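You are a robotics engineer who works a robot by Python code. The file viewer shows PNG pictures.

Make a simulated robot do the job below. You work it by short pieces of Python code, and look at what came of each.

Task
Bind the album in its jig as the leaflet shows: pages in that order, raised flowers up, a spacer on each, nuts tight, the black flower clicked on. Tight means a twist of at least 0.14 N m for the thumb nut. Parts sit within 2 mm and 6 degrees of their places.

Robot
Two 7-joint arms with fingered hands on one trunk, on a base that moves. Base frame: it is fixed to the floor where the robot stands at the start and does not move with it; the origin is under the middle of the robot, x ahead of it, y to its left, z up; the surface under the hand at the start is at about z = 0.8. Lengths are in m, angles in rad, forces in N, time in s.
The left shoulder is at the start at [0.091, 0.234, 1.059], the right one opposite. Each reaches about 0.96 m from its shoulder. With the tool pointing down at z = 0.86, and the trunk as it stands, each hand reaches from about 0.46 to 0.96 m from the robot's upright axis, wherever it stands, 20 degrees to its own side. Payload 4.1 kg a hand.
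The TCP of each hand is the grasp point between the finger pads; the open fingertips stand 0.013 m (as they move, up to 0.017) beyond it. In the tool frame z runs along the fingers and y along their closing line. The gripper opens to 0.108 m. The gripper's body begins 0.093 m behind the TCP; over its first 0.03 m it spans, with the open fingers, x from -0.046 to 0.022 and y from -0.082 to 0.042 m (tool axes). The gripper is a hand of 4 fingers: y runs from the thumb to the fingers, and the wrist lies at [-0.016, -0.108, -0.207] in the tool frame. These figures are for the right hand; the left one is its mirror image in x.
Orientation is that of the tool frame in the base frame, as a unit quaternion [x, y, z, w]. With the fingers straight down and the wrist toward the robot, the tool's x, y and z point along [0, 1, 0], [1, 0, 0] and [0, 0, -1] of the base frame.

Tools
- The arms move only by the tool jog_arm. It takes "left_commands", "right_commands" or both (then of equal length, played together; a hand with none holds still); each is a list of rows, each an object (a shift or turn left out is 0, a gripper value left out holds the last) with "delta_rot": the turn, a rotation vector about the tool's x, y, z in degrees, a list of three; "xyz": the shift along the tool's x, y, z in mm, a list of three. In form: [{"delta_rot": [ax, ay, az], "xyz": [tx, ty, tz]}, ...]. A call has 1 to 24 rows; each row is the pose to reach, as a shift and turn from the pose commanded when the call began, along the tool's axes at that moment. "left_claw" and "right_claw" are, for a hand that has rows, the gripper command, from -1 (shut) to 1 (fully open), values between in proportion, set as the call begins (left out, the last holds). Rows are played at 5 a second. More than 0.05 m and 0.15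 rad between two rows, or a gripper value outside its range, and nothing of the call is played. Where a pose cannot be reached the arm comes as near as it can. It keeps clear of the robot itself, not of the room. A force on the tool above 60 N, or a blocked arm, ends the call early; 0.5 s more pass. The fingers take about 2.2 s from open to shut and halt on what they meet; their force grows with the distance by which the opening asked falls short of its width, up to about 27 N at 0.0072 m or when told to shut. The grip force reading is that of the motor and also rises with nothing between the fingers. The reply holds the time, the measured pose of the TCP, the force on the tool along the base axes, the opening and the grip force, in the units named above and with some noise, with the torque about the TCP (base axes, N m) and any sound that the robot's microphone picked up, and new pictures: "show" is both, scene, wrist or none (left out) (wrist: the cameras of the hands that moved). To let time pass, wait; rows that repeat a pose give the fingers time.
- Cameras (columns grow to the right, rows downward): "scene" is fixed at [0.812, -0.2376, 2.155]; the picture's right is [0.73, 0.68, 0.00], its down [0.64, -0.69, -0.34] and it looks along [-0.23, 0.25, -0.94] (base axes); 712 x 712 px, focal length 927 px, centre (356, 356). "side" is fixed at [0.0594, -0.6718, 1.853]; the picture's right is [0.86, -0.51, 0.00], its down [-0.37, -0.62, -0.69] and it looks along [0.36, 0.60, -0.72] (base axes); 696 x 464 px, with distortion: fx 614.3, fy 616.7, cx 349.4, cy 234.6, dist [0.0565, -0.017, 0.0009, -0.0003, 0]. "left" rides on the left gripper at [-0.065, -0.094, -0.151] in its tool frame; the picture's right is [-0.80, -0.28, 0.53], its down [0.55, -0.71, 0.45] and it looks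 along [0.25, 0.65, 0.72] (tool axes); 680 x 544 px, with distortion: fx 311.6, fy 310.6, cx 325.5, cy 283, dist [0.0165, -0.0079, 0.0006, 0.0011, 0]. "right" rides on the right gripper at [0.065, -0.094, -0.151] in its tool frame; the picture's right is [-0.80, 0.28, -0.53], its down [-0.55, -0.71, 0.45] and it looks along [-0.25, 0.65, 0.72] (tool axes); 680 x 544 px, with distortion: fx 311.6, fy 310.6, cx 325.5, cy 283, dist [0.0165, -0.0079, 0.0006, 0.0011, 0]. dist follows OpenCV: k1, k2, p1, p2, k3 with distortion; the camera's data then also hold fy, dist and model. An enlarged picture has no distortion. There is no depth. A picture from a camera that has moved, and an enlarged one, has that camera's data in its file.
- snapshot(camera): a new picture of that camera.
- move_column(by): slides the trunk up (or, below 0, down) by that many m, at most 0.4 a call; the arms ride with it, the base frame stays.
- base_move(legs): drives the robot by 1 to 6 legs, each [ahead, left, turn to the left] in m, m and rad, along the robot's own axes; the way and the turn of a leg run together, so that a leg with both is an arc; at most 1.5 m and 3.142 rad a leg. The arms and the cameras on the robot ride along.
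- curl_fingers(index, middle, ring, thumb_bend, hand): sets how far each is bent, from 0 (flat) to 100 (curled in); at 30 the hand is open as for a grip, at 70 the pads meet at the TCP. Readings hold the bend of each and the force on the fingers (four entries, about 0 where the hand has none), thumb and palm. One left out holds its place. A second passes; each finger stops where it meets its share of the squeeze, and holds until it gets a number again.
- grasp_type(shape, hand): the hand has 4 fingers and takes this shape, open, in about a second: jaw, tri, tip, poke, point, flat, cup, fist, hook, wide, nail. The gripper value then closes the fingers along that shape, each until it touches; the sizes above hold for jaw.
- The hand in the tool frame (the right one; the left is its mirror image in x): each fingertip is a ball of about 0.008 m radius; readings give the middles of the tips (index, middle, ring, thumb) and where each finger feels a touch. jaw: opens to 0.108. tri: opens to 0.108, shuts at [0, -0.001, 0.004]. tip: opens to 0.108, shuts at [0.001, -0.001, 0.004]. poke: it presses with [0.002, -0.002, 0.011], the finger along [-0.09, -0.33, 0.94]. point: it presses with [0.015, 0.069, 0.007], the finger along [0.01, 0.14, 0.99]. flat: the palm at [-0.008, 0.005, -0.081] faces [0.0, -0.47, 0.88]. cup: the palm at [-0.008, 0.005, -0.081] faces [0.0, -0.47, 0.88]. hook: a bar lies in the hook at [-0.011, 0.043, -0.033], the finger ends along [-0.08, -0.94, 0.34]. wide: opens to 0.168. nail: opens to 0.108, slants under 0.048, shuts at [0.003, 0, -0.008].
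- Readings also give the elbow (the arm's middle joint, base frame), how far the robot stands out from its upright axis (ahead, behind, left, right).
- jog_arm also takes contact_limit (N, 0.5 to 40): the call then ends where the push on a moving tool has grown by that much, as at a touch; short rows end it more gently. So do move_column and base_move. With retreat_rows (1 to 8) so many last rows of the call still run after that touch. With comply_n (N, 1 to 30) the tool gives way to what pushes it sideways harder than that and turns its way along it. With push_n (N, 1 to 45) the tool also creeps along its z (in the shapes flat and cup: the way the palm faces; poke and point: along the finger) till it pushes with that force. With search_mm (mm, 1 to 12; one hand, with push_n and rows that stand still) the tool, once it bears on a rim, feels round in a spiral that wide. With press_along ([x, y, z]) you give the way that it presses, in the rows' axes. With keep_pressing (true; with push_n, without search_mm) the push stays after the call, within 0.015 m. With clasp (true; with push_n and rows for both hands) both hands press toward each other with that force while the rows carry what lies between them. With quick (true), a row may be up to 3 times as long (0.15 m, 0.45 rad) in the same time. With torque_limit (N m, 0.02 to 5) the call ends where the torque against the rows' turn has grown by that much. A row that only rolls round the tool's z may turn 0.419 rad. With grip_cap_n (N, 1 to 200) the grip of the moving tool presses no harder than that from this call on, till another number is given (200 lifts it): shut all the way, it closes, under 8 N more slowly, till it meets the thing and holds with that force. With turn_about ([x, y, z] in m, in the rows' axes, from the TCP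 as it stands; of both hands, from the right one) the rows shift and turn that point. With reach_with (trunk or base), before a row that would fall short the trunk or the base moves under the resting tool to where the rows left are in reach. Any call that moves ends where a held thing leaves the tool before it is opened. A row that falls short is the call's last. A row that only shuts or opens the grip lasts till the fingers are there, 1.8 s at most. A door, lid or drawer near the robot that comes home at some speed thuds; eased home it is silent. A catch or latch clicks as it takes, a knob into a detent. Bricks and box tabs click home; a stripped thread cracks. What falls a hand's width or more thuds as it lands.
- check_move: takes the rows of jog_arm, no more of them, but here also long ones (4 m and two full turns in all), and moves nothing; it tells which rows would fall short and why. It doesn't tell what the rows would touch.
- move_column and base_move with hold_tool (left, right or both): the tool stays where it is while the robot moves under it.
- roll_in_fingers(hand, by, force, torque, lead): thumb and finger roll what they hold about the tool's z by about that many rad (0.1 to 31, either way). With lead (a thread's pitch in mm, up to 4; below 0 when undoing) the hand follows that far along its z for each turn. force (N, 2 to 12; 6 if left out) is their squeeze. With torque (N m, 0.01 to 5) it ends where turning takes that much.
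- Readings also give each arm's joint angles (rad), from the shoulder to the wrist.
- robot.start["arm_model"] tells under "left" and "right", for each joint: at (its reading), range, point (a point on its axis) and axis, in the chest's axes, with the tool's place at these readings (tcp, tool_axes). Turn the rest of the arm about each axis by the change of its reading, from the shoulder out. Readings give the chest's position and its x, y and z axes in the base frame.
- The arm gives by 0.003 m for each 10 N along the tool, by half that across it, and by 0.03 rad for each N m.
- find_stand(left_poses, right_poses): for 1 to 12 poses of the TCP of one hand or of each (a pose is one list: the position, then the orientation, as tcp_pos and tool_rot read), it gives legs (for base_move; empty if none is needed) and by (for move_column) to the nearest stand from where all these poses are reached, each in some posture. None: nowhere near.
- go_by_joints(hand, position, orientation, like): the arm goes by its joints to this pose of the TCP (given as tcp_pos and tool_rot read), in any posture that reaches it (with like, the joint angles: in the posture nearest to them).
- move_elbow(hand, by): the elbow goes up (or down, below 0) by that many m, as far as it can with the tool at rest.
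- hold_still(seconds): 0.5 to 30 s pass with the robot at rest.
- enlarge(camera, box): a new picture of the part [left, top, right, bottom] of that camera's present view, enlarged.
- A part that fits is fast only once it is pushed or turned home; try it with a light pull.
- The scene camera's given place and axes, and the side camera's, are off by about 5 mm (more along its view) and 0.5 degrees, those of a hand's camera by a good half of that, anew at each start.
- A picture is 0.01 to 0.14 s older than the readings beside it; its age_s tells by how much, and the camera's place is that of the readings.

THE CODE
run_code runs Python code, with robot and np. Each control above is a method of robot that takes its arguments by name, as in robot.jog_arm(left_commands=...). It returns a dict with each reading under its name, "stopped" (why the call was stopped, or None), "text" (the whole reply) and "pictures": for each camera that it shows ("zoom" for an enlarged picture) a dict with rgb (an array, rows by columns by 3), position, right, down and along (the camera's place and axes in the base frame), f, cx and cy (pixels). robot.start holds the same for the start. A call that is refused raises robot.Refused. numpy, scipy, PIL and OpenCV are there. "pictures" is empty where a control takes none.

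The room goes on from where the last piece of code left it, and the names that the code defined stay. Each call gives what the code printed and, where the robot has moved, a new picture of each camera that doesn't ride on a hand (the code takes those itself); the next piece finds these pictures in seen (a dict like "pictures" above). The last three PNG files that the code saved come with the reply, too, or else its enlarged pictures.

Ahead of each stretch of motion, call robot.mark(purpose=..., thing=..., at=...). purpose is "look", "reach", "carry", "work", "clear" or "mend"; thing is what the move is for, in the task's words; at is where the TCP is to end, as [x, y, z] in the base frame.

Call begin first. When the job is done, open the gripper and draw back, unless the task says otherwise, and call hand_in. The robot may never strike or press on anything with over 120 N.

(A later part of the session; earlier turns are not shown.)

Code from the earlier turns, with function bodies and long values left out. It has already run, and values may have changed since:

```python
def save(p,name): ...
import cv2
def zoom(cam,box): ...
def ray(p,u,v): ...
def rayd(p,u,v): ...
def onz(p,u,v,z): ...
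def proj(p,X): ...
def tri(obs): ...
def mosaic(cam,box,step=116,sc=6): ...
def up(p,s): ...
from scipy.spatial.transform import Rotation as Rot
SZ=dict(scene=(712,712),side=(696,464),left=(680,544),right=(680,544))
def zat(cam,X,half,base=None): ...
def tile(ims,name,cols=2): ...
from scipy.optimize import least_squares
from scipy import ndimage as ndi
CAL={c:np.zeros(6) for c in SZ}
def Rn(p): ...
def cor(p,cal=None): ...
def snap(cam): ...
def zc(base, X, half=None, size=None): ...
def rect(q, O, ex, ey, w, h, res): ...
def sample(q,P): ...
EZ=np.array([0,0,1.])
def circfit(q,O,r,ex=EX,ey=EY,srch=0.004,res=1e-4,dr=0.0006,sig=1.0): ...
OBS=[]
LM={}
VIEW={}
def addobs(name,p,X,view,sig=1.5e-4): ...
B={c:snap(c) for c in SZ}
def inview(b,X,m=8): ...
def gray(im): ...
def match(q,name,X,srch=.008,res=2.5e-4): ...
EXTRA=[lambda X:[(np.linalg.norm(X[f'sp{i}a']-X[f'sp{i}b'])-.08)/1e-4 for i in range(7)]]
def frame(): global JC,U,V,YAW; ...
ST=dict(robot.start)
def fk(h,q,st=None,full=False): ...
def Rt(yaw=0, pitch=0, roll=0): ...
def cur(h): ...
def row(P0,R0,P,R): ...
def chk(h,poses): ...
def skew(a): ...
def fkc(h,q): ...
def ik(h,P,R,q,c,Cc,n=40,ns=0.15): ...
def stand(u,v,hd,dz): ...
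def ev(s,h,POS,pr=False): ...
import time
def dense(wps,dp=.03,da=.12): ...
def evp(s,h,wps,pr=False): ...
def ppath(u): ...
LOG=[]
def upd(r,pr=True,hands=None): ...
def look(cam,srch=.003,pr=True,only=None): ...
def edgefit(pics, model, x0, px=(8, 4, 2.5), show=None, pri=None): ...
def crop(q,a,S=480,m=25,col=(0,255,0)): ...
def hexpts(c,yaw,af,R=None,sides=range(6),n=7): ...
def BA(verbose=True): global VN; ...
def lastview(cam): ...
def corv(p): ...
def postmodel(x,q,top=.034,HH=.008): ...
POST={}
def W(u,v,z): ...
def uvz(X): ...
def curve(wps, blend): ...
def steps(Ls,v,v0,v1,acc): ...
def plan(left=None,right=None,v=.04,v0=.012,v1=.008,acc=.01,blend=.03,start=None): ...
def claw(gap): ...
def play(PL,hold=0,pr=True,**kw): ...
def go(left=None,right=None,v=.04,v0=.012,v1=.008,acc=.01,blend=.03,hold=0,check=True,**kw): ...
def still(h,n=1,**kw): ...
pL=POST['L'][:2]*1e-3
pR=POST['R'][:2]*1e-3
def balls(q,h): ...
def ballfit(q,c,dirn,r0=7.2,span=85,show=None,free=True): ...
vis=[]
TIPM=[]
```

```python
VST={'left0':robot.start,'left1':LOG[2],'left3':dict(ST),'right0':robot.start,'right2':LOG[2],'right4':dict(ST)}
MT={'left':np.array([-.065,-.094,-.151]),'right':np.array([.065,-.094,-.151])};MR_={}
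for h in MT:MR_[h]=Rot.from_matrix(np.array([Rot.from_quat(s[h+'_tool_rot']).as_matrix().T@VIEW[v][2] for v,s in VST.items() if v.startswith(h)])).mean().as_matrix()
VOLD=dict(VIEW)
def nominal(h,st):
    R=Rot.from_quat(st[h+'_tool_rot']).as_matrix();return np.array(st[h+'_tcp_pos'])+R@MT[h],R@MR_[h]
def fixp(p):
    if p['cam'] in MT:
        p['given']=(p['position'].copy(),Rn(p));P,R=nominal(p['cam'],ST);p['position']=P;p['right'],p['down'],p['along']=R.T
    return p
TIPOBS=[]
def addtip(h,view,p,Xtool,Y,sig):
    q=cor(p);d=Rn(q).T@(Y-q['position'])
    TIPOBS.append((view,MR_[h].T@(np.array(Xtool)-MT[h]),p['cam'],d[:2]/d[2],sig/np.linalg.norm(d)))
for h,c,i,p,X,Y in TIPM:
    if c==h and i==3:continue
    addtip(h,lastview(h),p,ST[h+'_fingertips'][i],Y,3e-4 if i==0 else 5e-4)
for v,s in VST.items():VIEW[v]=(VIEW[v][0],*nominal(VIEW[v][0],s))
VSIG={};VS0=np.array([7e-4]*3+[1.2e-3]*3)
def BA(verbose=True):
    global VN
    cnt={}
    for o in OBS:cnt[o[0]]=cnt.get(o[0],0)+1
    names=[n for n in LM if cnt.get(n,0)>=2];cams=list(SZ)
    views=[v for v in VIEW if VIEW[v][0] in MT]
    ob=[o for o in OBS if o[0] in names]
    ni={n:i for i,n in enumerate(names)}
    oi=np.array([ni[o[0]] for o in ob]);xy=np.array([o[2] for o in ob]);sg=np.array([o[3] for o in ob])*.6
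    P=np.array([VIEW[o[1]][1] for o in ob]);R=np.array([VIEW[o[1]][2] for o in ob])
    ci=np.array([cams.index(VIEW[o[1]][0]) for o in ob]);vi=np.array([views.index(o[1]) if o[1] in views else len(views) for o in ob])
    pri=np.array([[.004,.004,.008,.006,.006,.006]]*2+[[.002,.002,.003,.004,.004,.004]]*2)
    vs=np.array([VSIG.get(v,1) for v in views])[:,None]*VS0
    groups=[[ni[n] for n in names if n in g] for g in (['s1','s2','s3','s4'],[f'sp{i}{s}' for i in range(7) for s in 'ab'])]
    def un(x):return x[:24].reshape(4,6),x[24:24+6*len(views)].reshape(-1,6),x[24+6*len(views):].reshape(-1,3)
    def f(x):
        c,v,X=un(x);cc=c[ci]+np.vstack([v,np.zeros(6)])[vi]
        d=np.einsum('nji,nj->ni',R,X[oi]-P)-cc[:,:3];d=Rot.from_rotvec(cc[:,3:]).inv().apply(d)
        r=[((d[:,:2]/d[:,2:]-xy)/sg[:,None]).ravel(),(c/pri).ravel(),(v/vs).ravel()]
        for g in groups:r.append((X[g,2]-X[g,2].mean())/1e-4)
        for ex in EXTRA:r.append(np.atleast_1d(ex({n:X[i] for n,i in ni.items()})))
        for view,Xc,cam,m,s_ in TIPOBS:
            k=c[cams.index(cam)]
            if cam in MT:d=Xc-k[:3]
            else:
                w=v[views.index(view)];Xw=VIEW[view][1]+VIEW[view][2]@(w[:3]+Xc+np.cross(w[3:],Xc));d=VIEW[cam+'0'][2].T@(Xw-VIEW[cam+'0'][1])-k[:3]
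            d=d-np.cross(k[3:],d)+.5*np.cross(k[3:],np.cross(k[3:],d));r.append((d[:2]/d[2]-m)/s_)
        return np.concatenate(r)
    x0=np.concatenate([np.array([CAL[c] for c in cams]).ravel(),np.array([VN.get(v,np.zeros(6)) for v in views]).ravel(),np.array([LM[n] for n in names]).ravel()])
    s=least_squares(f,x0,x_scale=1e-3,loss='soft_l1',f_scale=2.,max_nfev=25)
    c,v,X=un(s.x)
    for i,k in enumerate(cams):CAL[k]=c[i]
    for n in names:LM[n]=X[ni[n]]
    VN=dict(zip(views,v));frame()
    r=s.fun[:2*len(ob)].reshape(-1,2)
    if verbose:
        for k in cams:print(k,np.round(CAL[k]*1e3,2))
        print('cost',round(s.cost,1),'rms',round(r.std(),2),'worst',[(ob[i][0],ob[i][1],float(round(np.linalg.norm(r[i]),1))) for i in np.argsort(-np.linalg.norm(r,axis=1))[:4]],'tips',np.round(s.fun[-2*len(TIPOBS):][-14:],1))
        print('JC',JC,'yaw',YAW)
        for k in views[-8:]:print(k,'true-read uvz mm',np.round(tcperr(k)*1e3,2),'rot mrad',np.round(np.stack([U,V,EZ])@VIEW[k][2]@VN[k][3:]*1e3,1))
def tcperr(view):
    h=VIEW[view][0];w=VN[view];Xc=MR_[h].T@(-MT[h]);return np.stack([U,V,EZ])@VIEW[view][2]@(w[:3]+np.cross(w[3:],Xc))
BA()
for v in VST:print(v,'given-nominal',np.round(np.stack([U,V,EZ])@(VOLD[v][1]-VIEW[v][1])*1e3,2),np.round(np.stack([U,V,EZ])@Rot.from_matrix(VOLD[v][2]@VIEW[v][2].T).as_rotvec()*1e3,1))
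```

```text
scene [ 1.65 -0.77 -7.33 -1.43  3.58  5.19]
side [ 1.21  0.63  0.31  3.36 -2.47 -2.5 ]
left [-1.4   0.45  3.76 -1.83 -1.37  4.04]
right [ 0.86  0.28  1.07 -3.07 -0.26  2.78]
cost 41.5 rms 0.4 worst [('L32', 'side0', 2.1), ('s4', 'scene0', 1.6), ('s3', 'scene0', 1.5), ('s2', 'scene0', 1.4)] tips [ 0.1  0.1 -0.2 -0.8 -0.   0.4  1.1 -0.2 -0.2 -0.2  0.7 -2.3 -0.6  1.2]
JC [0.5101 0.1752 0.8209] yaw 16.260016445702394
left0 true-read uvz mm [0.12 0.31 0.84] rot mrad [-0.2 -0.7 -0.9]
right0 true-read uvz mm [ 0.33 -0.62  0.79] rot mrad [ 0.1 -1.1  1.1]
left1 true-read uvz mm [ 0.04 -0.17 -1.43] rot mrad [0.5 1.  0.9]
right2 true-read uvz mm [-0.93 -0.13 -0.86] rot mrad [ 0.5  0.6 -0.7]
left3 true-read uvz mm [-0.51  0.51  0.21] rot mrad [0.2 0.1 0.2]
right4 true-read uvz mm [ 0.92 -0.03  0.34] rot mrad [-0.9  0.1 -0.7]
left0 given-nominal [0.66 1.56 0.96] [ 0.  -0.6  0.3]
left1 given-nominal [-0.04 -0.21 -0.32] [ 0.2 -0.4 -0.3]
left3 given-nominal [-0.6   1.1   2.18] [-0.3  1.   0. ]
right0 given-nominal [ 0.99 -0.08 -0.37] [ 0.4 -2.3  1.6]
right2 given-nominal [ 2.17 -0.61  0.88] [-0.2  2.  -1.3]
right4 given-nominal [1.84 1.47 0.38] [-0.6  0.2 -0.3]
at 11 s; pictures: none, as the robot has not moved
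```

```python
def snap(cam):
    p=robot.snapshot(camera=cam)['pictures'][cam];p['cam']=cam;return fixp(p)
def zc(base,X,half=None):
    cam=base['cam'];W_,H=SZ[cam];u,v=proj(cor(base),X)
    hh=half or H/12;hw=hh*W_/H
    u=np.clip(u,hw,W_-hw);v=np.clip(v,hh,H-hh)
    p=robot.enlarge(camera=cam,box=[int(round(u-hw)),int(round(v-hh)),int(round(u+hw)),int(round(v+hh))])['pictures']['zoom'];p['cam']=cam
    return fixp(p)
B['left']=snap('left');B['right']=snap('right')
UVZ=lambda:np.stack([U,V,EZ])
vis=[]
for nm,h,cams in(('L','left',('scene','side','left')),('R','right',('side','right'))):
    x0=POST[nm].copy();x0[2]=800
    pics=[corv(zc(B[c],W(*(x0[:3]*1e-3))+[0,0,.015])) for c in cams]
    x,e=edgefit(pics,postmodel,x0,px=(14,8,4,2.5),show=vis,pri=[5,5,5,20,.05,.05]);print(nm,x,e,'hand',(uvz(cur(h)[0])+tcperr(lastview(h)))*1e3);POST[nm]=x
ERR={h:tcperr(lastview(h)) for h in MT}
def Wt(h,u,v,z):return W(*(np.array([u,v,z])-ERR[h]))
pL=POST['L'][:2]*1e-3;pR=POST['R'][:2]*1e-3
robot.mark(purpose='reach',thing='the two posts',at=W(*pL,.841).tolist())
r=go(left=[(Wt('left',pL[0]+.0003,pL[1]+.0003,.841),Rt(-8))],right=[(Wt('right',pR[0]+.0003,pR[1]-.0002,.841),Rt(-8))],v=.012,v1=.005)
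r=still(['left','right'],1,left_claw=-1,right_claw=-1,grip_cap_n=6)
print(ST['left_fingertips'],ST['right_fingertips'])
vis=[]
for h in MT:
    B[h]=snap(h);vis.append(zc(B[h],cur(h)[0]-[0,0,.018],60)['rgb']);vis.append(zc(B['side'],cur(h)[0]-[0,0,.018],25)['rgb'])
tile(vis,'a.png')
```

```text
L [154.3981 143.3642 800.3221  19.6914  -0.0078  -0.0054] 0.29003225920508136 hand [152.583  143.7406 868.5392]
R [ -36.1459 -150.9657  800.2602   -2.3467    0.0022   -0.0014] 0.32671886581717324 hand [ -37.2474 -151.1194  870.4682]
t 12.0 stopped: None {"left joints allow a turn about the tool's z of": [1.571, -1.92], "right joints allow a turn about the tool's z of": [5.76, -0.873]}
  left [0.1552 0.1447 0.8416] ypr [-7.82 -0.07  0.09] F [-0.6  0.4  0.9] M [-0.04  0.04  0.02] gap 0.0214 grip 0.0 ff [0.1, 0.0, 0.0, 0.1, 0.0, 0.1] q [ 0.8   0.82 -1.01  1.52  0.6  -1.    0.98]
  right [-0.0366 -0.1513  0.8417] ypr [-8.39 -0.03 -0.48] F [0.6 0.  0.6] M [-0.02  0.03 -0.01] gap 0.0241 grip 0.1 ff [0.1, 0.0, 0.1, 0.0, 0.1, 0.0] q [ 0.99  0.61 -1.12  1.75 -2.62  1.41 -1.84]
t 13.9 stopped: None {'left_mean force': [0.04, -0.13, -0.06], 'left_touch': [[-0.0003, -0.0002, 0.004], None, None, [0.0, -0.0039, 0.0042]], 'right_mean force': [-0.11, -0.26, 0.08], 'right_touch': [[0.0012, 0.0044, 0.0038], None, None, [0.0002, -0.0008, 0.0039]], "left joints allow a turn about the tool's z of": [1.571, -1.92], "right joints allow a turn about the tool's z of": [5.76, -0.873]}
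  left [0.1551 0.1429 0.8407] ypr [-7.82 -0.07  0.09] F [0.1 0.3 0.3] M [ 0.    0.   -0.05] gap 0.0001 grip 6.2 ff [5.2, 0.0, 0.1, 0.0, 5.5, 0.0] q [ 0.81  0.82 -1.01  1.52  0.6  -1.    0.98]
  right [-0.0362 -0.1516  0.8417] ypr [-8.39 -0.03 -0.48] F [-1.   0.5 -0.8] M [-0.01 -0.01  0.03] gap 0.0023 grip 6.1 ff [5.2, 0.0, 0.0, 0.1, 5.0, 0.0] q [ 0.99  0.61 -1.12  1.75 -2.62  1.41 -1.84]
[[-0.0025, 0.0054, 0.0048], [0.0099, -0.0038, -0.0588], [0.0269, -0.0069, -0.0669], [-0.0017, -0.0093, 0.0032]] [[0.001, 0.0089, 0.004], [-0.0098, -0.0036, -0.0576], [-0.027, -0.0073, -0.0656], [0.0009, -0.0073, 0.0028]]
at 14 s; pictures: scene, side, a.png
```

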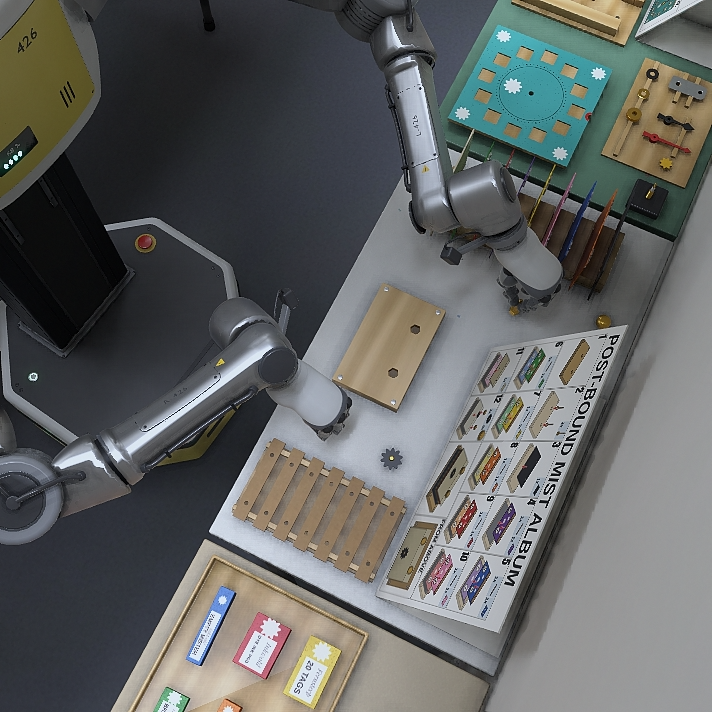

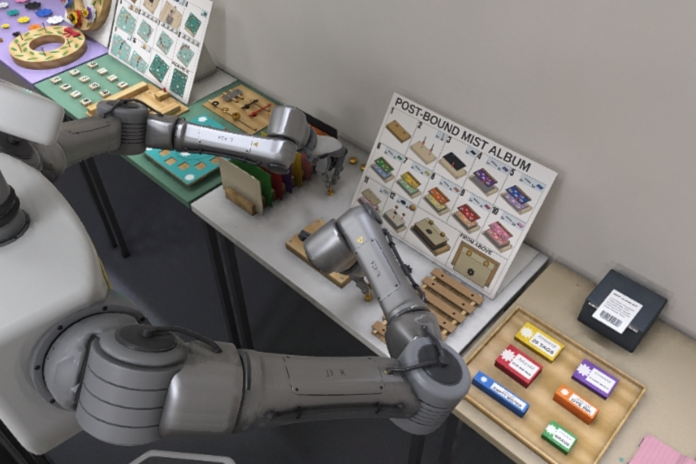

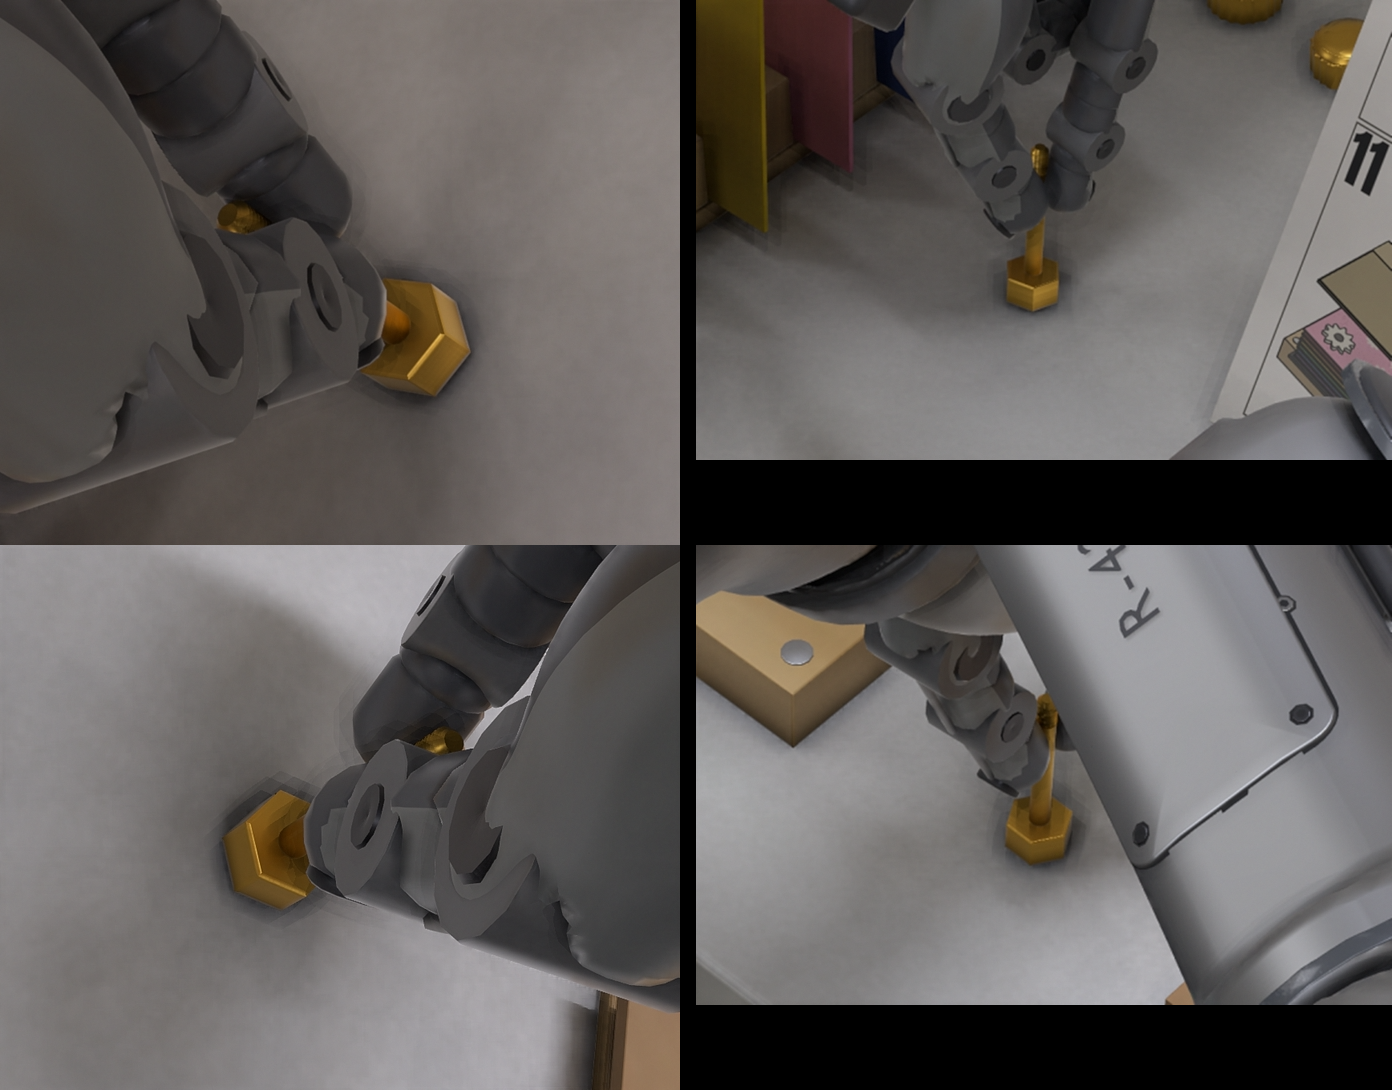

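```python
vis=[]
for nm,h,cams in(('L','left',('scene','side')),('R','right',('side','right'))):
    x0=POST[nm].copy()
    pics=[cor(zc(B[c],W(*(x0[:3]*1e-3))+[0,0,.015])) for c in cams]
    x,e=edgefit(pics,lambda x,q:postmodel(x,q,top=.026),x0,px=(14,8,4,2.5),show=vis,pri=[5,5,1,20,5,5]);print(nm,x,e)
r=upd(robot.hold_still(seconds=1.0))
print(ST['left_fingertips'],ST['right_fingertips'])
vis.append(cv2.resize(zc(B['scene'],cur('left')[0]-[0,0,.018],25)['rgb'],(480,480)))
tile(vis,'a.png',3)
```

```text
L [151.9776 145.9813 798.8034  13.459   -0.5771   5.3487] 0.4977277575804831
R [ -35.6166 -151.9558  801.1653   -0.5567   -2.9073   -1.6891] 0.5959633254768326
t 14.9 stopped: None {'left_mean force': [-0.24, 0.11, 0.61], 'left_touch': [[0.0005, 0.0003, 0.0048], None, None, [0.0, -0.004, 0.0043]], 'right_mean force': [0.25, -0.41, -0.17], 'right_touch': [[0.0008, 0.004, 0.0037], None, None, [0.0, -0.0015, 0.0028]]}
  left [0.1551 0.143  0.8406] ypr [-7.82 -0.07  0.09] F [-0.7 -0.3  0.7] M [ 0.    0.   -0.01] gap 0.0001 grip 5.6 ff [5.3, 0.0, 0.0, 0.0, 5.5, 0.0] q [ 0.81  0.82 -1.01  1.52  0.6  -1.    0.98]
  right [-0.0362 -0.1515  0.8418] ypr [-8.39 -0.03 -0.48] F [0.  0.8 0.5] M [ 0.02  0.06 -0.04] gap 0.0032 grip 6.0 ff [5.2, 0.1, 0.1, 0.0, 5.3, 0.0] q [ 0.99  0.61 -1.12  1.75 -2.62  1.41 -1.84]
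[[-0.0025, 0.0054, 0.0048], [0.0085, -0.0028, -0.0626], [0.0273, -0.0053, -0.0712], [-0.0017, -0.0093, 0.0032]] [[0.001, 0.0089, 0.004], [-0.0088, -0.0033, -0.0627], [-0.0263, -0.0044, -0.0695], [0.0009, -0.0073, 0.0028]]
at 15 s; pictures: scene, side, a.png
```

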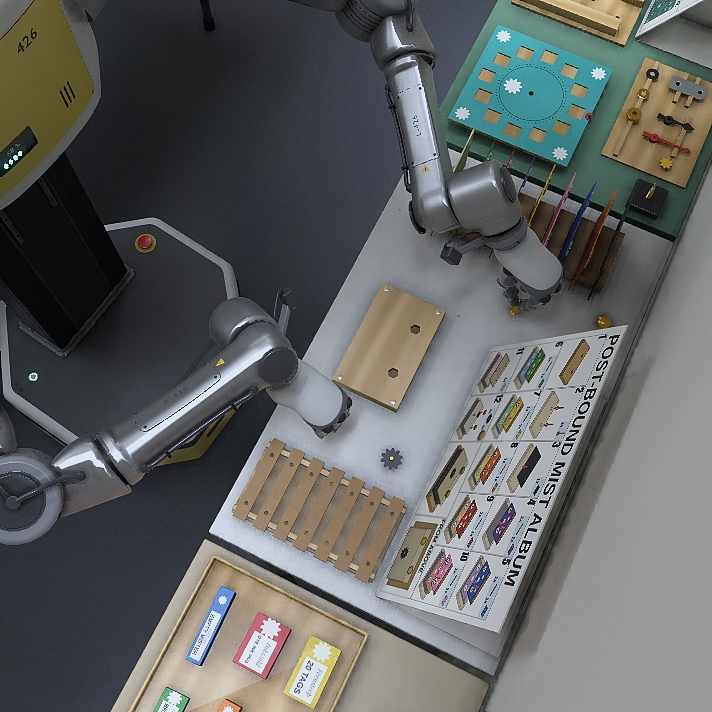

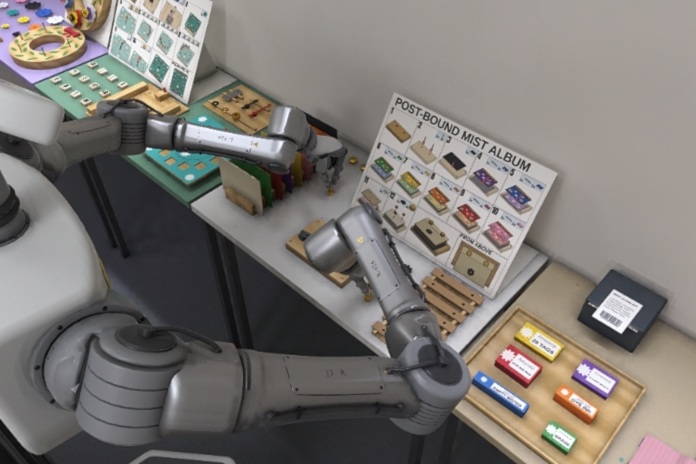

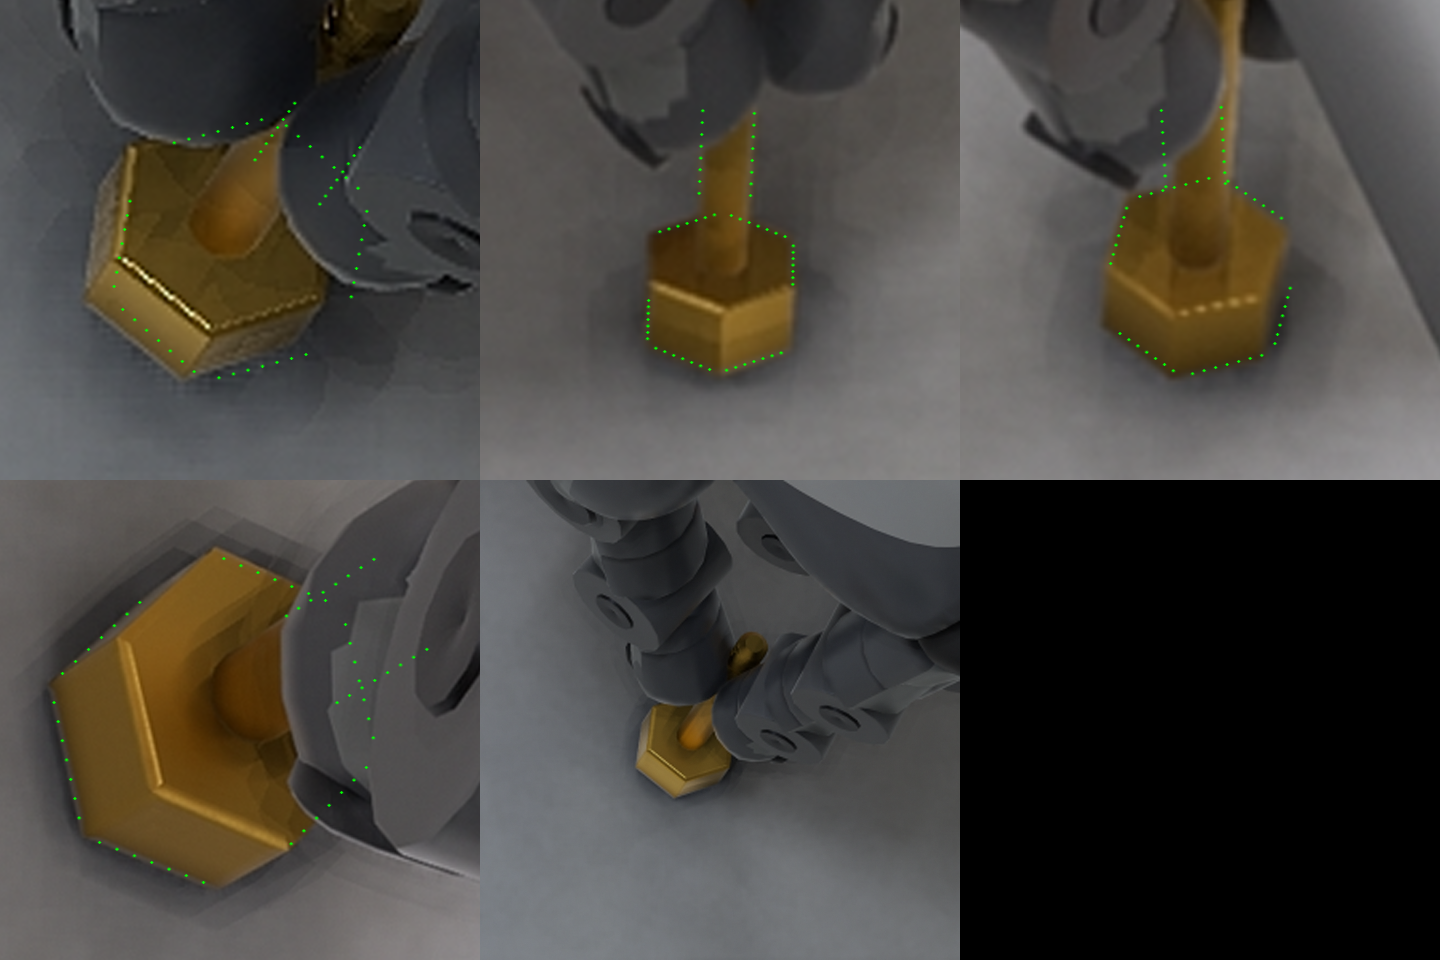

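```python
robot.mark(purpose='carry',thing='left post',at=W(.025,.04,.867).tolist())
P,R=cur('left')
r=go(left=[(P+[0,0,.04],R),(W(.06,.06,.885),Rt(6)),(W(.026,.038,.867),Rt(8))],blend=.025,v0=.008,v1=.006)
print(ST['left_fingertips'])
look('left',only='s');look('right',only='s');BA()
def gold(q):
    hsv=cv2.cvtColor(q['rgb'],cv2.COLOR_RGB2HSV).astype('f');return np.clip((hsv[...,1]-140)/40,0,1)*(hsv[...,0]>8)*(hsv[...,0]<32)
X=cur('left')[0]-[0,0,.025]
PP=[corv(zc(B[c],X,half=50 if c=='left' else None)) for c in('scene','left','right','side')]
tile([crop(q,proj(q,np.array([X+[0,0,.035],X-[0,0,.03],X+.012*U,X-.012*U,X+.012*V,X-.012*V])),S=600) for q in PP],'a.png',2)
```

```text
t 17.2 stopped: None {'left_touch': [[0.0006, 0.0012, 0.0039], None, None, [0.0008, -0.0036, 0.0043]], 'right_touch': [[-0.0006, 0.004, 0.0042], None, None, [0.0003, -0.0002, 0.0029]], "left joints allow a turn about the tool's z of": [4.363, -0.524]}
  left [0.0259 0.0378 0.8689] ypr [ 7.57  0.06 -0.1 ] F [ 0.2 -1.  -0.7] M [ 0.   -0.03 -0.01] gap 0.0001 grip 3.0 ff [2.8, 0.0, 0.1, 0.0, 2.6, 0.0] q [ 0.75  0.69 -1.06  1.94  0.34 -1.58  1.5 ]
[[-0.0029, 0.006, 0.0051], [0.0092, -0.0029, -0.0598], [0.0272, -0.0065, -0.0679], [-0.0017, -0.0093, 0.0032]]
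left5 ['s1', 's3', 's4']
right6 ['s4', 'sp0a', 'sp0b', 'sp1a', 'sp1b', 'sp2b', 'sp3b']
scene [ 1.5  -0.7  -7.41 -1.56  3.73  5.34]
side [ 1.25  0.63  0.31  3.38 -2.28 -2.44]
left [-1.41  0.43  3.75 -2.07 -1.57  3.81]
right [ 0.84  0.42  1.2  -2.53 -0.22  2.88]
cost 46.1 rms 0.4 worst [('L32', 'side0', 2.1), ('s4', 'scene0', 1.7), ('sp0a', 'right2', 1.6), ('s3', 'scene0', 1.5)] tips [ 0.1  0.1 -0.2 -0.8 -0.1  0.5  1.1 -0.2 -0.1 -0.3  0.6 -2.5 -0.5  1.2]
JC [0.5104 0.175  0.8209] yaw 16.24469322092381
left0 true-read uvz mm [0.27 0.02 0.88] rot mrad [-0.4 -0.8 -1.5]
right0 true-read uvz mm [ 0.34 -0.78  0.99] rot mrad [-0.  -0.8  0.7]
left1 true-read uvz mm [ 0.23 -0.45 -1.41] rot mrad [0.3 0.8 0.4]
right2 true-read uvz mm [-0.9  -0.3  -0.68] rot mrad [ 0.3  0.9 -1. ]
left3 true-read uvz mm [-0.32  0.25  0.27] rot mrad [0.1 0.1 0.1]
right4 true-read uvz mm [ 1.02 -0.21  0.54] rot mrad [-1.1  0.5 -1.1]
left5 true-read uvz mm [-0.55  0.87 -0.05] rot mrad [0.3 0.2 1.1]
right6 true-read uvz mm [-0.06  0.4  -0.57] rot mrad [ 0.5 -0.8  1. ]
at 17 s; pictures: scene, side, a.png
```

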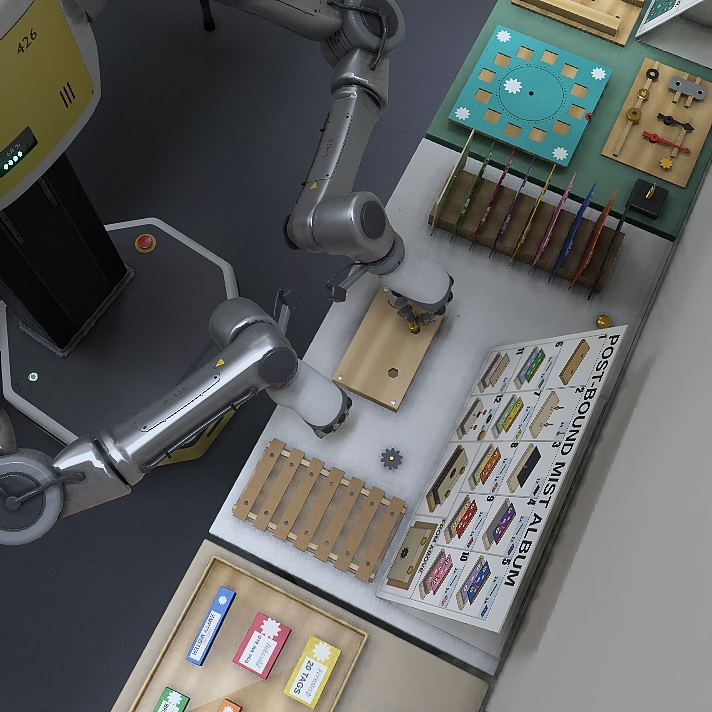

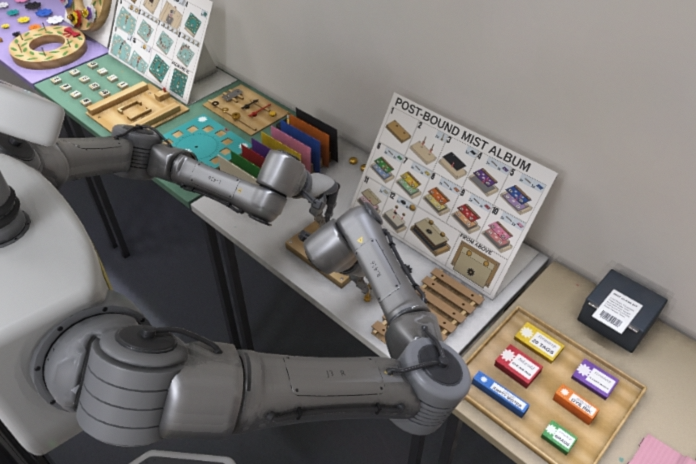

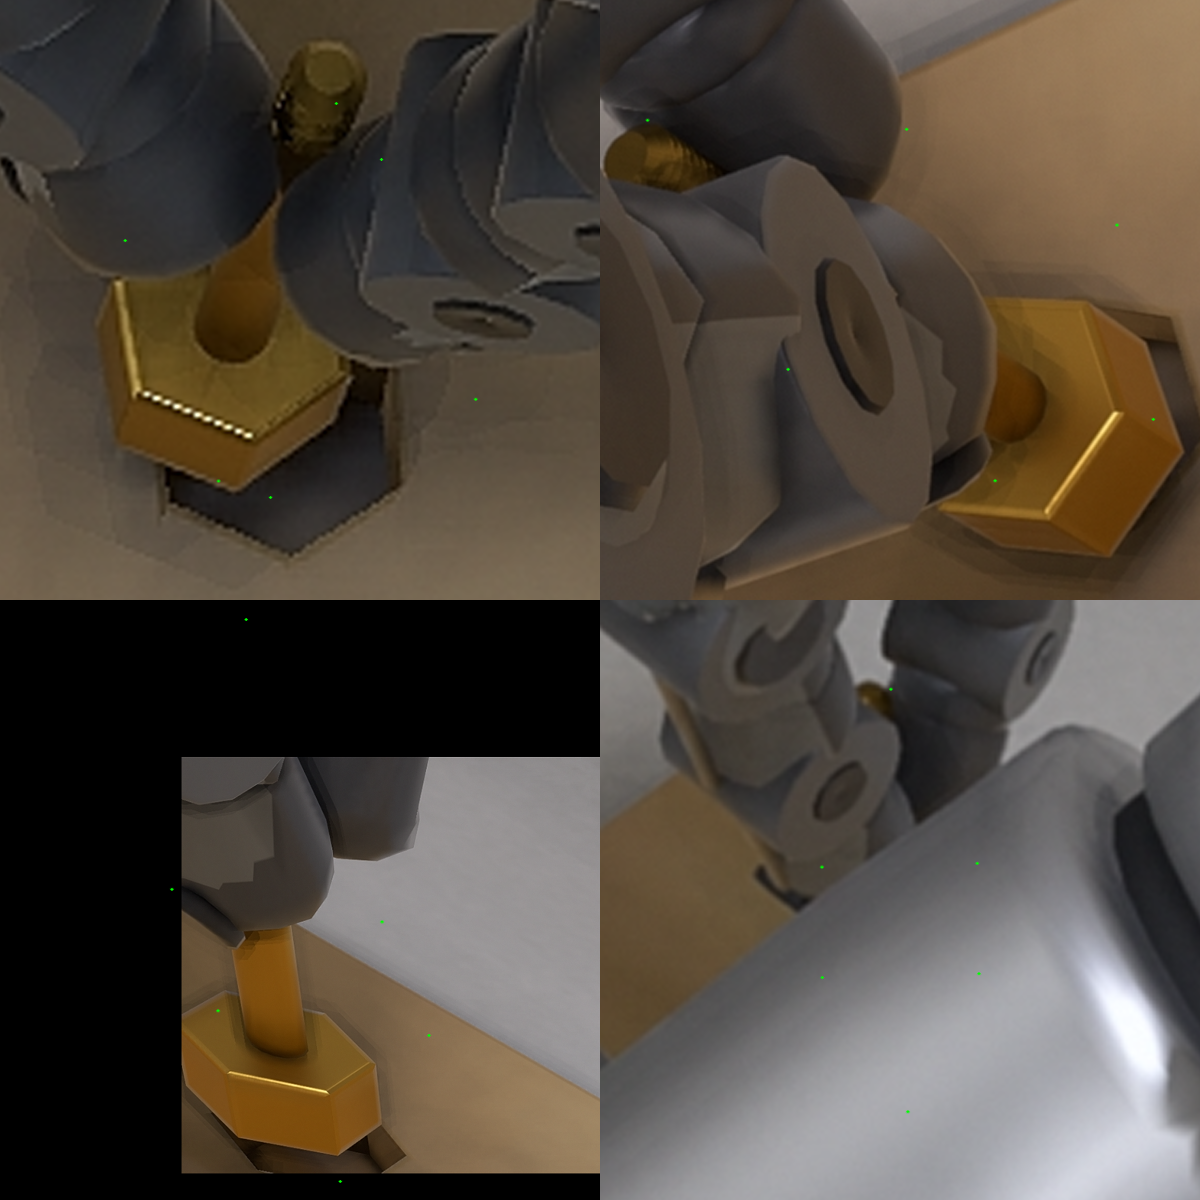

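```python
def cropq(q,a,S=600,m=25):
    c=(a.min(0)+a.max(0))/2;h=(a.max(0)-a.min(0)).max()/2+m;k=S/(2*h)
    M=np.array([[k,0,S/2-k*c[0]],[0,k,S/2-k*c[1]]]);o=dict(q);o.pop('vis',None);o['rgb']=cv2.warpAffine(q['rgb'],M,(S,S),flags=cv2.INTER_CUBIC)
    o['f']=q['f']*k;o['cx']=q['cx']*k+M[0,2];o['cy']=q['cy']*k+M[1,2];return o
QQ=[cropq(q,proj(q,np.array([X+[0,0,.035],X-[0,0,.03],X+.012*U,X-.012*U,X+.012*V,X-.012*V]))) for q in PP]
def postframe(x):return W(*(np.array(x[:3])*1e-3)),np.stack([U,V,EZ],1)@Rot.from_euler('xy',x[4:6],degrees=True).as_matrix()
def postfitpts(obs,x0):
    # obs: (pic,u,v,kind) kind: 'tip', 'top' corner, 'bot' corner
    def f(x):
        c,R=postframe(x);r=[]
        for q,u,v,k in obs:
            if k=='tip':P=(c+R[:,2]*.0495)[None]
            else:
                a=np.radians(x[3]+30+60*np.arange(6));P=c+np.stack([np.cos(a),np.sin(a),0*a],1)@R.T*(.0079 if k=='top' else .008)+R[:,2]*(.0078 if k=='top' else .0002)
            d=proj(q,P)-[u,v];d=d[np.linalg.norm(d,axis=1).argmin()];r+=list(d*np.linalg.norm(c-q['position'])/q['f']*1e3)
        return np.array(r)
    best=None
    for y in(-15,0,15):
        s=least_squares(f,np.array(x0)+[0,0,0,y,0,0])
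        if best is None or s.cost<best.cost:best=s
    return best.x,np.round(best.fun,2)
x,res=postfitpts([(QQ[0],320,69,'tip'),(QQ[0],139,393,'top'),(QQ[0],256,438,'top'),(QQ[0],348,374,'top'),(QQ[0],116,441,'bot'),(QQ[0],232,490,'bot'),
 (QQ[1],25,157,'tip'),(QQ[1],518,411,'top'),(QQ[1],448,515,'top'),(QQ[1],487,301,'top'),(QQ[1],584,452,'bot'),(QQ[1],511,557,'bot'),
 (QQ[2],229,473,'top'),(QQ[2],328,492,'top'),(QQ[2],374,461,'top'),(QQ[2],338,556,'bot'),(QQ[2],239,537,'bot')],[22,41,826,28,0,0])
print(x,res)
vis=[]
for q in PP[:3]:vis.append(crop(q,proj(q,np.vstack([postmodel(x,q,top=.049)[0],hexpts(W(.025,.04,.82),30,.0148)[0]]))))
tile(vis,'a.png',3)
```

```text
[ 20.4049  38.5056 827.9767  35.3345  -2.2746   4.6703] [ 0.75  0.19 -0.34  0.36 -0.27  0.41 -0.06 -0.03 -0.09  0.21  0.11  0.03  0.4   0.62  0.45 -0.08  0.28  0.1  -0.03  0.04  0.01 -0.31  0.12 -0.27
 -0.25 -0.01  0.07  0.04 -0.35  0.12 -0.12 -0.69 -0.05 -0.34]
at 17 s; pictures: a.png
```

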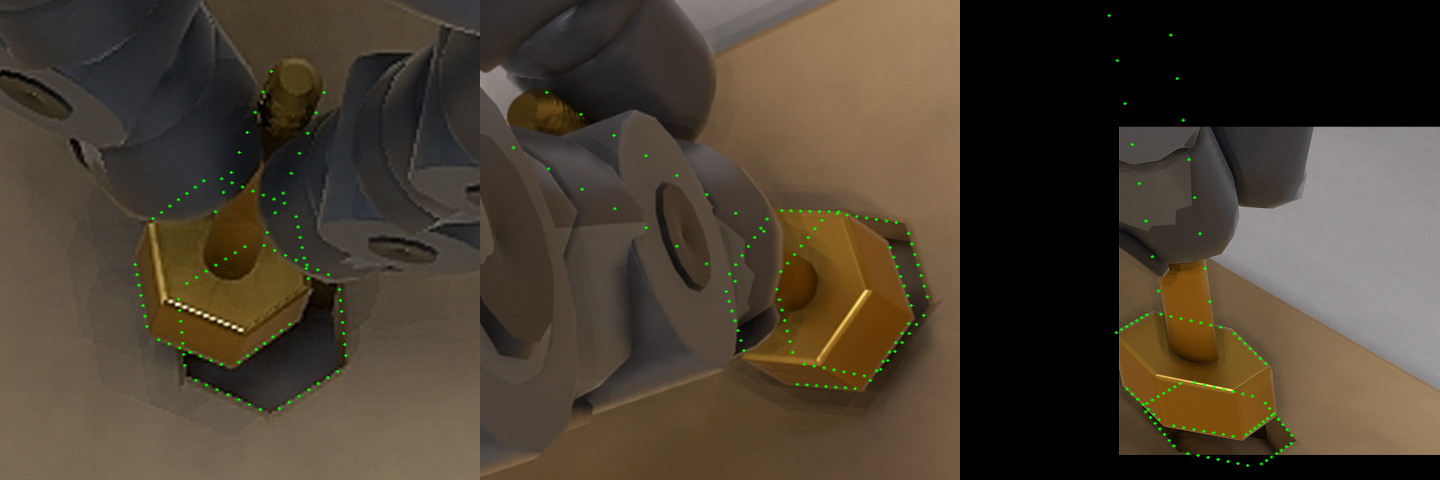

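```python
def postfr(x):
    c,R=postframe(x);return c,R@Rot.from_euler('z',x[3],degrees=True).as_matrix()
def rigid(h,src,dst):
    P,R=cur(h);D=dst[1]@src[1].T;return dst[0]+D@(P-src[0]),D@R
robot.mark(purpose='carry',thing='left post',at=W(.025,.04,.862).tolist())
r=go(left=[rigid('left',postfr(x),postfr([25,40,822,30,0,0]))],v=.012,v1=.006)
print(ST['left_fingertips'])
def quick(cam,pr=True):
    # localise this hand view on fixed landmarks only
    v=look(cam,only='s',pr=pr);ob=[o for o in OBS if o[1]==v];P,R=VIEW[v][1:]
    def f(w):
        cc=CAL[cam]+w;r=[w/VS0]
        for n,_,m,s_ in ob:
            d=Rot.from_rotvec(cc[3:]).inv().apply(R.T@(LM[n]-P)-cc[:3]);r.append((d[:2]/d[2]-m)/s_/.6)
        return np.concatenate(r)
    VN[v]=least_squares(f,np.zeros(6),x_scale=1e-3,loss='soft_l1',f_scale=2.).x
    if pr:print('  true-read',np.round(tcperr(v)*1e3,2))
    return v
quick('left')
x0=[25,40,822,30,0,0];X=W(.025,.04,.835)
PP=[corv(zc(B[c],X,half=50 if c=='left' else None)) for c in('scene','left','right')]
def goldmask(model):
    # keep only model points that have brass next to them
    def m(x,q):
        P,Tn=model(x,q)
        if 'keep' not in q:
            g=ndi.maximum_filter(ndi.uniform_filter(gold(q),3),int(q['f']/np.linalg.norm(P[0]-q['position'])*1e-3)*2+1);a=proj(q,P)
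            q['keep']=ndi.map_coordinates(g,[a[:,1],a[:,0]],order=0)>.6
        return P[q['keep']],Tn[q['keep']]
    return m
vis=[]
x,e=edgefit(PP,goldmask(lambda x,q:postmodel(x,q,top=.047)),x0,px=(8,5,3,2.5),show=vis,pri=[1,1,1,5,2,2]);print(x,e)
tile(vis,'a.png',3)
```

```text
t 19.3 stopped: None {'left_touch': [[0.0014, 0.0001, 0.0046], None, None, [0.0006, -0.004, 0.0039]], 'right_touch': [[-0.0004, 0.0036, 0.0039], None, None, [0.0006, -0.001, 0.0038]], "left joints allow a turn about the tool's z of": [4.363, -0.349]}
  left [0.0272 0.0393 0.8628] ypr [2.13 5.02 1.08] F [-0.1  0.5  0.1] M [0.02 0.01 0.  ] gap 0.0001 grip 2.7 ff [2.9, 0.0, 0.0, 0.0, 2.9, 0.0] q [ 0.74  0.71 -1.11  1.95  0.22 -1.49  1.46]
[[-0.0017, 0.005, 0.0057], [0.0092, -0.0044, -0.0577], [0.0272, -0.0062, -0.0674], [-0.0017, -0.011, 0.0033]]
left7 ['s1', 's3']
  true-read [-1.02  0.48  0.13]
[ 25.034   40.2171 821.5979  14.2872   0.3158   0.1843] 0.6934278789277968
at 19 s; pictures: scene, side, a.png
```

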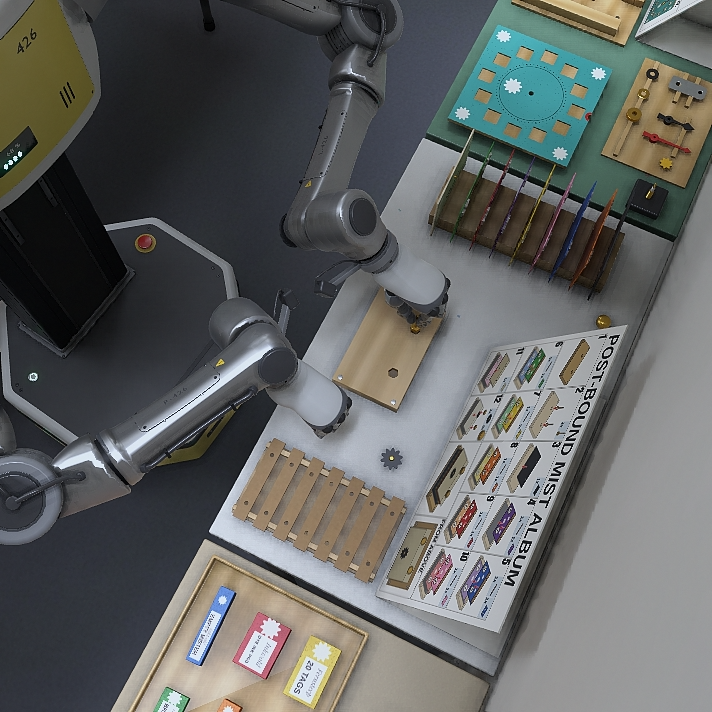

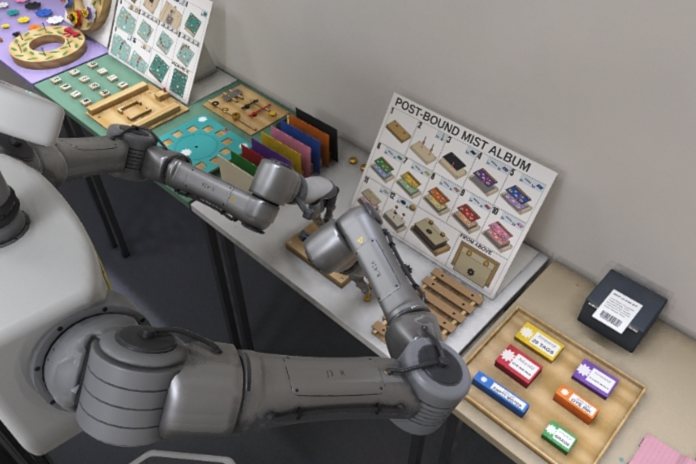

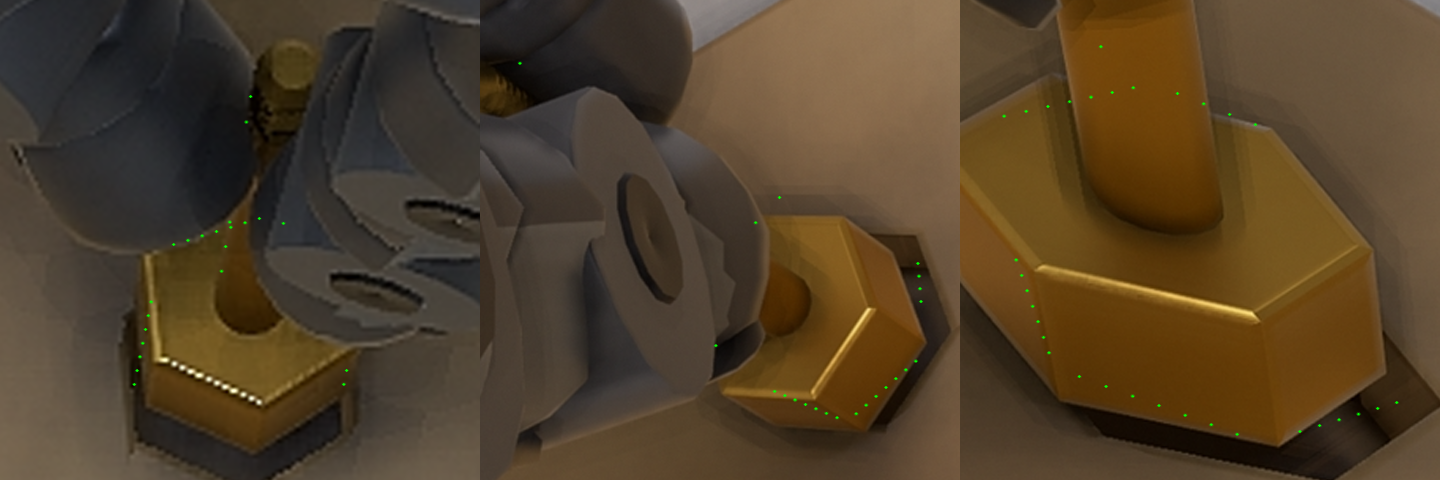

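```python
def postcrops(PP,c):
    return [cropq(q,proj(q,np.array([c+[0,0,.052],c-[0,0,.008],c+.012*U,c-.012*U,c+.012*V,c-.012*V])),S=640,m=5) for q in PP]
def postfit2(PP,x0,show=None,rng=(3,3,3,15,4,4)):
    # global search: brass mask against the model's silhouette
    Q=postcrops(PP,W(*(np.array(x0[:3])*1e-3)));D=[]
    for q in Q:
        hsv=cv2.cvtColor(cv2.GaussianBlur(q['rgb'],(0,0),1.5),cv2.COLOR_RGB2HSV).astype('f');s=hsv[...,1]
        g=(s>150)&(hsv[...,0]>8)&(hsv[...,0]<32);bg=(~g)&(s>62)&(s<135)&(hsv[...,0]<30)&(hsv[...,2]>60)
        D.append(cv2.resize((g*1.-bg*1.).astype('f'),(320,320),interpolation=cv2.INTER_AREA))
    def sil(x,q):
        c,R=postframe(x);a=np.radians(x[3]+30+60*np.arange(6));h=np.stack([np.cos(a),np.sin(a),0*a],1)@R.T*.008
        t=np.linspace(0,6.283,12);s=np.stack([np.cos(t),np.sin(t),0*t],1)@R.T*.0025
        m=np.zeros((320,320),np.uint8)
        for P in(np.vstack([c+h+R[:,2]*.0002,c+h+R[:,2]*.0078]),np.vstack([c+s+R[:,2]*.008,c+s+R[:,2]*.0475,c+s*.6+R[:,2]*.0495])):
            uv=(proj(q,P)+.5)/2-.5;cv2.fillConvexPoly(m,cv2.convexHull((uv*16).round().astype(np.int32)),255,cv2.LINE_AA,4)
        return m/255.
    def cost(x):return -sum((sil(x,q)*(d-.12)).sum()/(d>0).sum().clip(500) for q,d in zip(Q,D))
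    from scipy.optimize import differential_evolution as de
    s=de(cost,[(a-b,a+b) for a,b in zip(x0,rng)],popsize=10,maxiter=70,tol=1e-4,seed=1,polish=False)
    if show is not None:
        for q in Q:
            im=q['rgb'].copy()
            for p in proj(q,postmodel(s.x,q,top=.047)[0]):cv2.circle(im,(int(p[0]*16),int(p[1]*16)),18,(0,255,0),-1,cv2.LINE_AA,4)
            show.append(im)
    return s.x,s.fun,Q
vis=[];t0=time.time()
x,e,QQ=postfit2(PP,[25,40,823,30,0,0],vis);print(x,e,time.time()-t0)
tile(vis,'a.png',3)
```

```text
[ 23.5599  40.8643 821.0538  29.3219  -0.395    1.7771] -1.703078606041274 10.347599029541016
at 19 s; pictures: a.png
```

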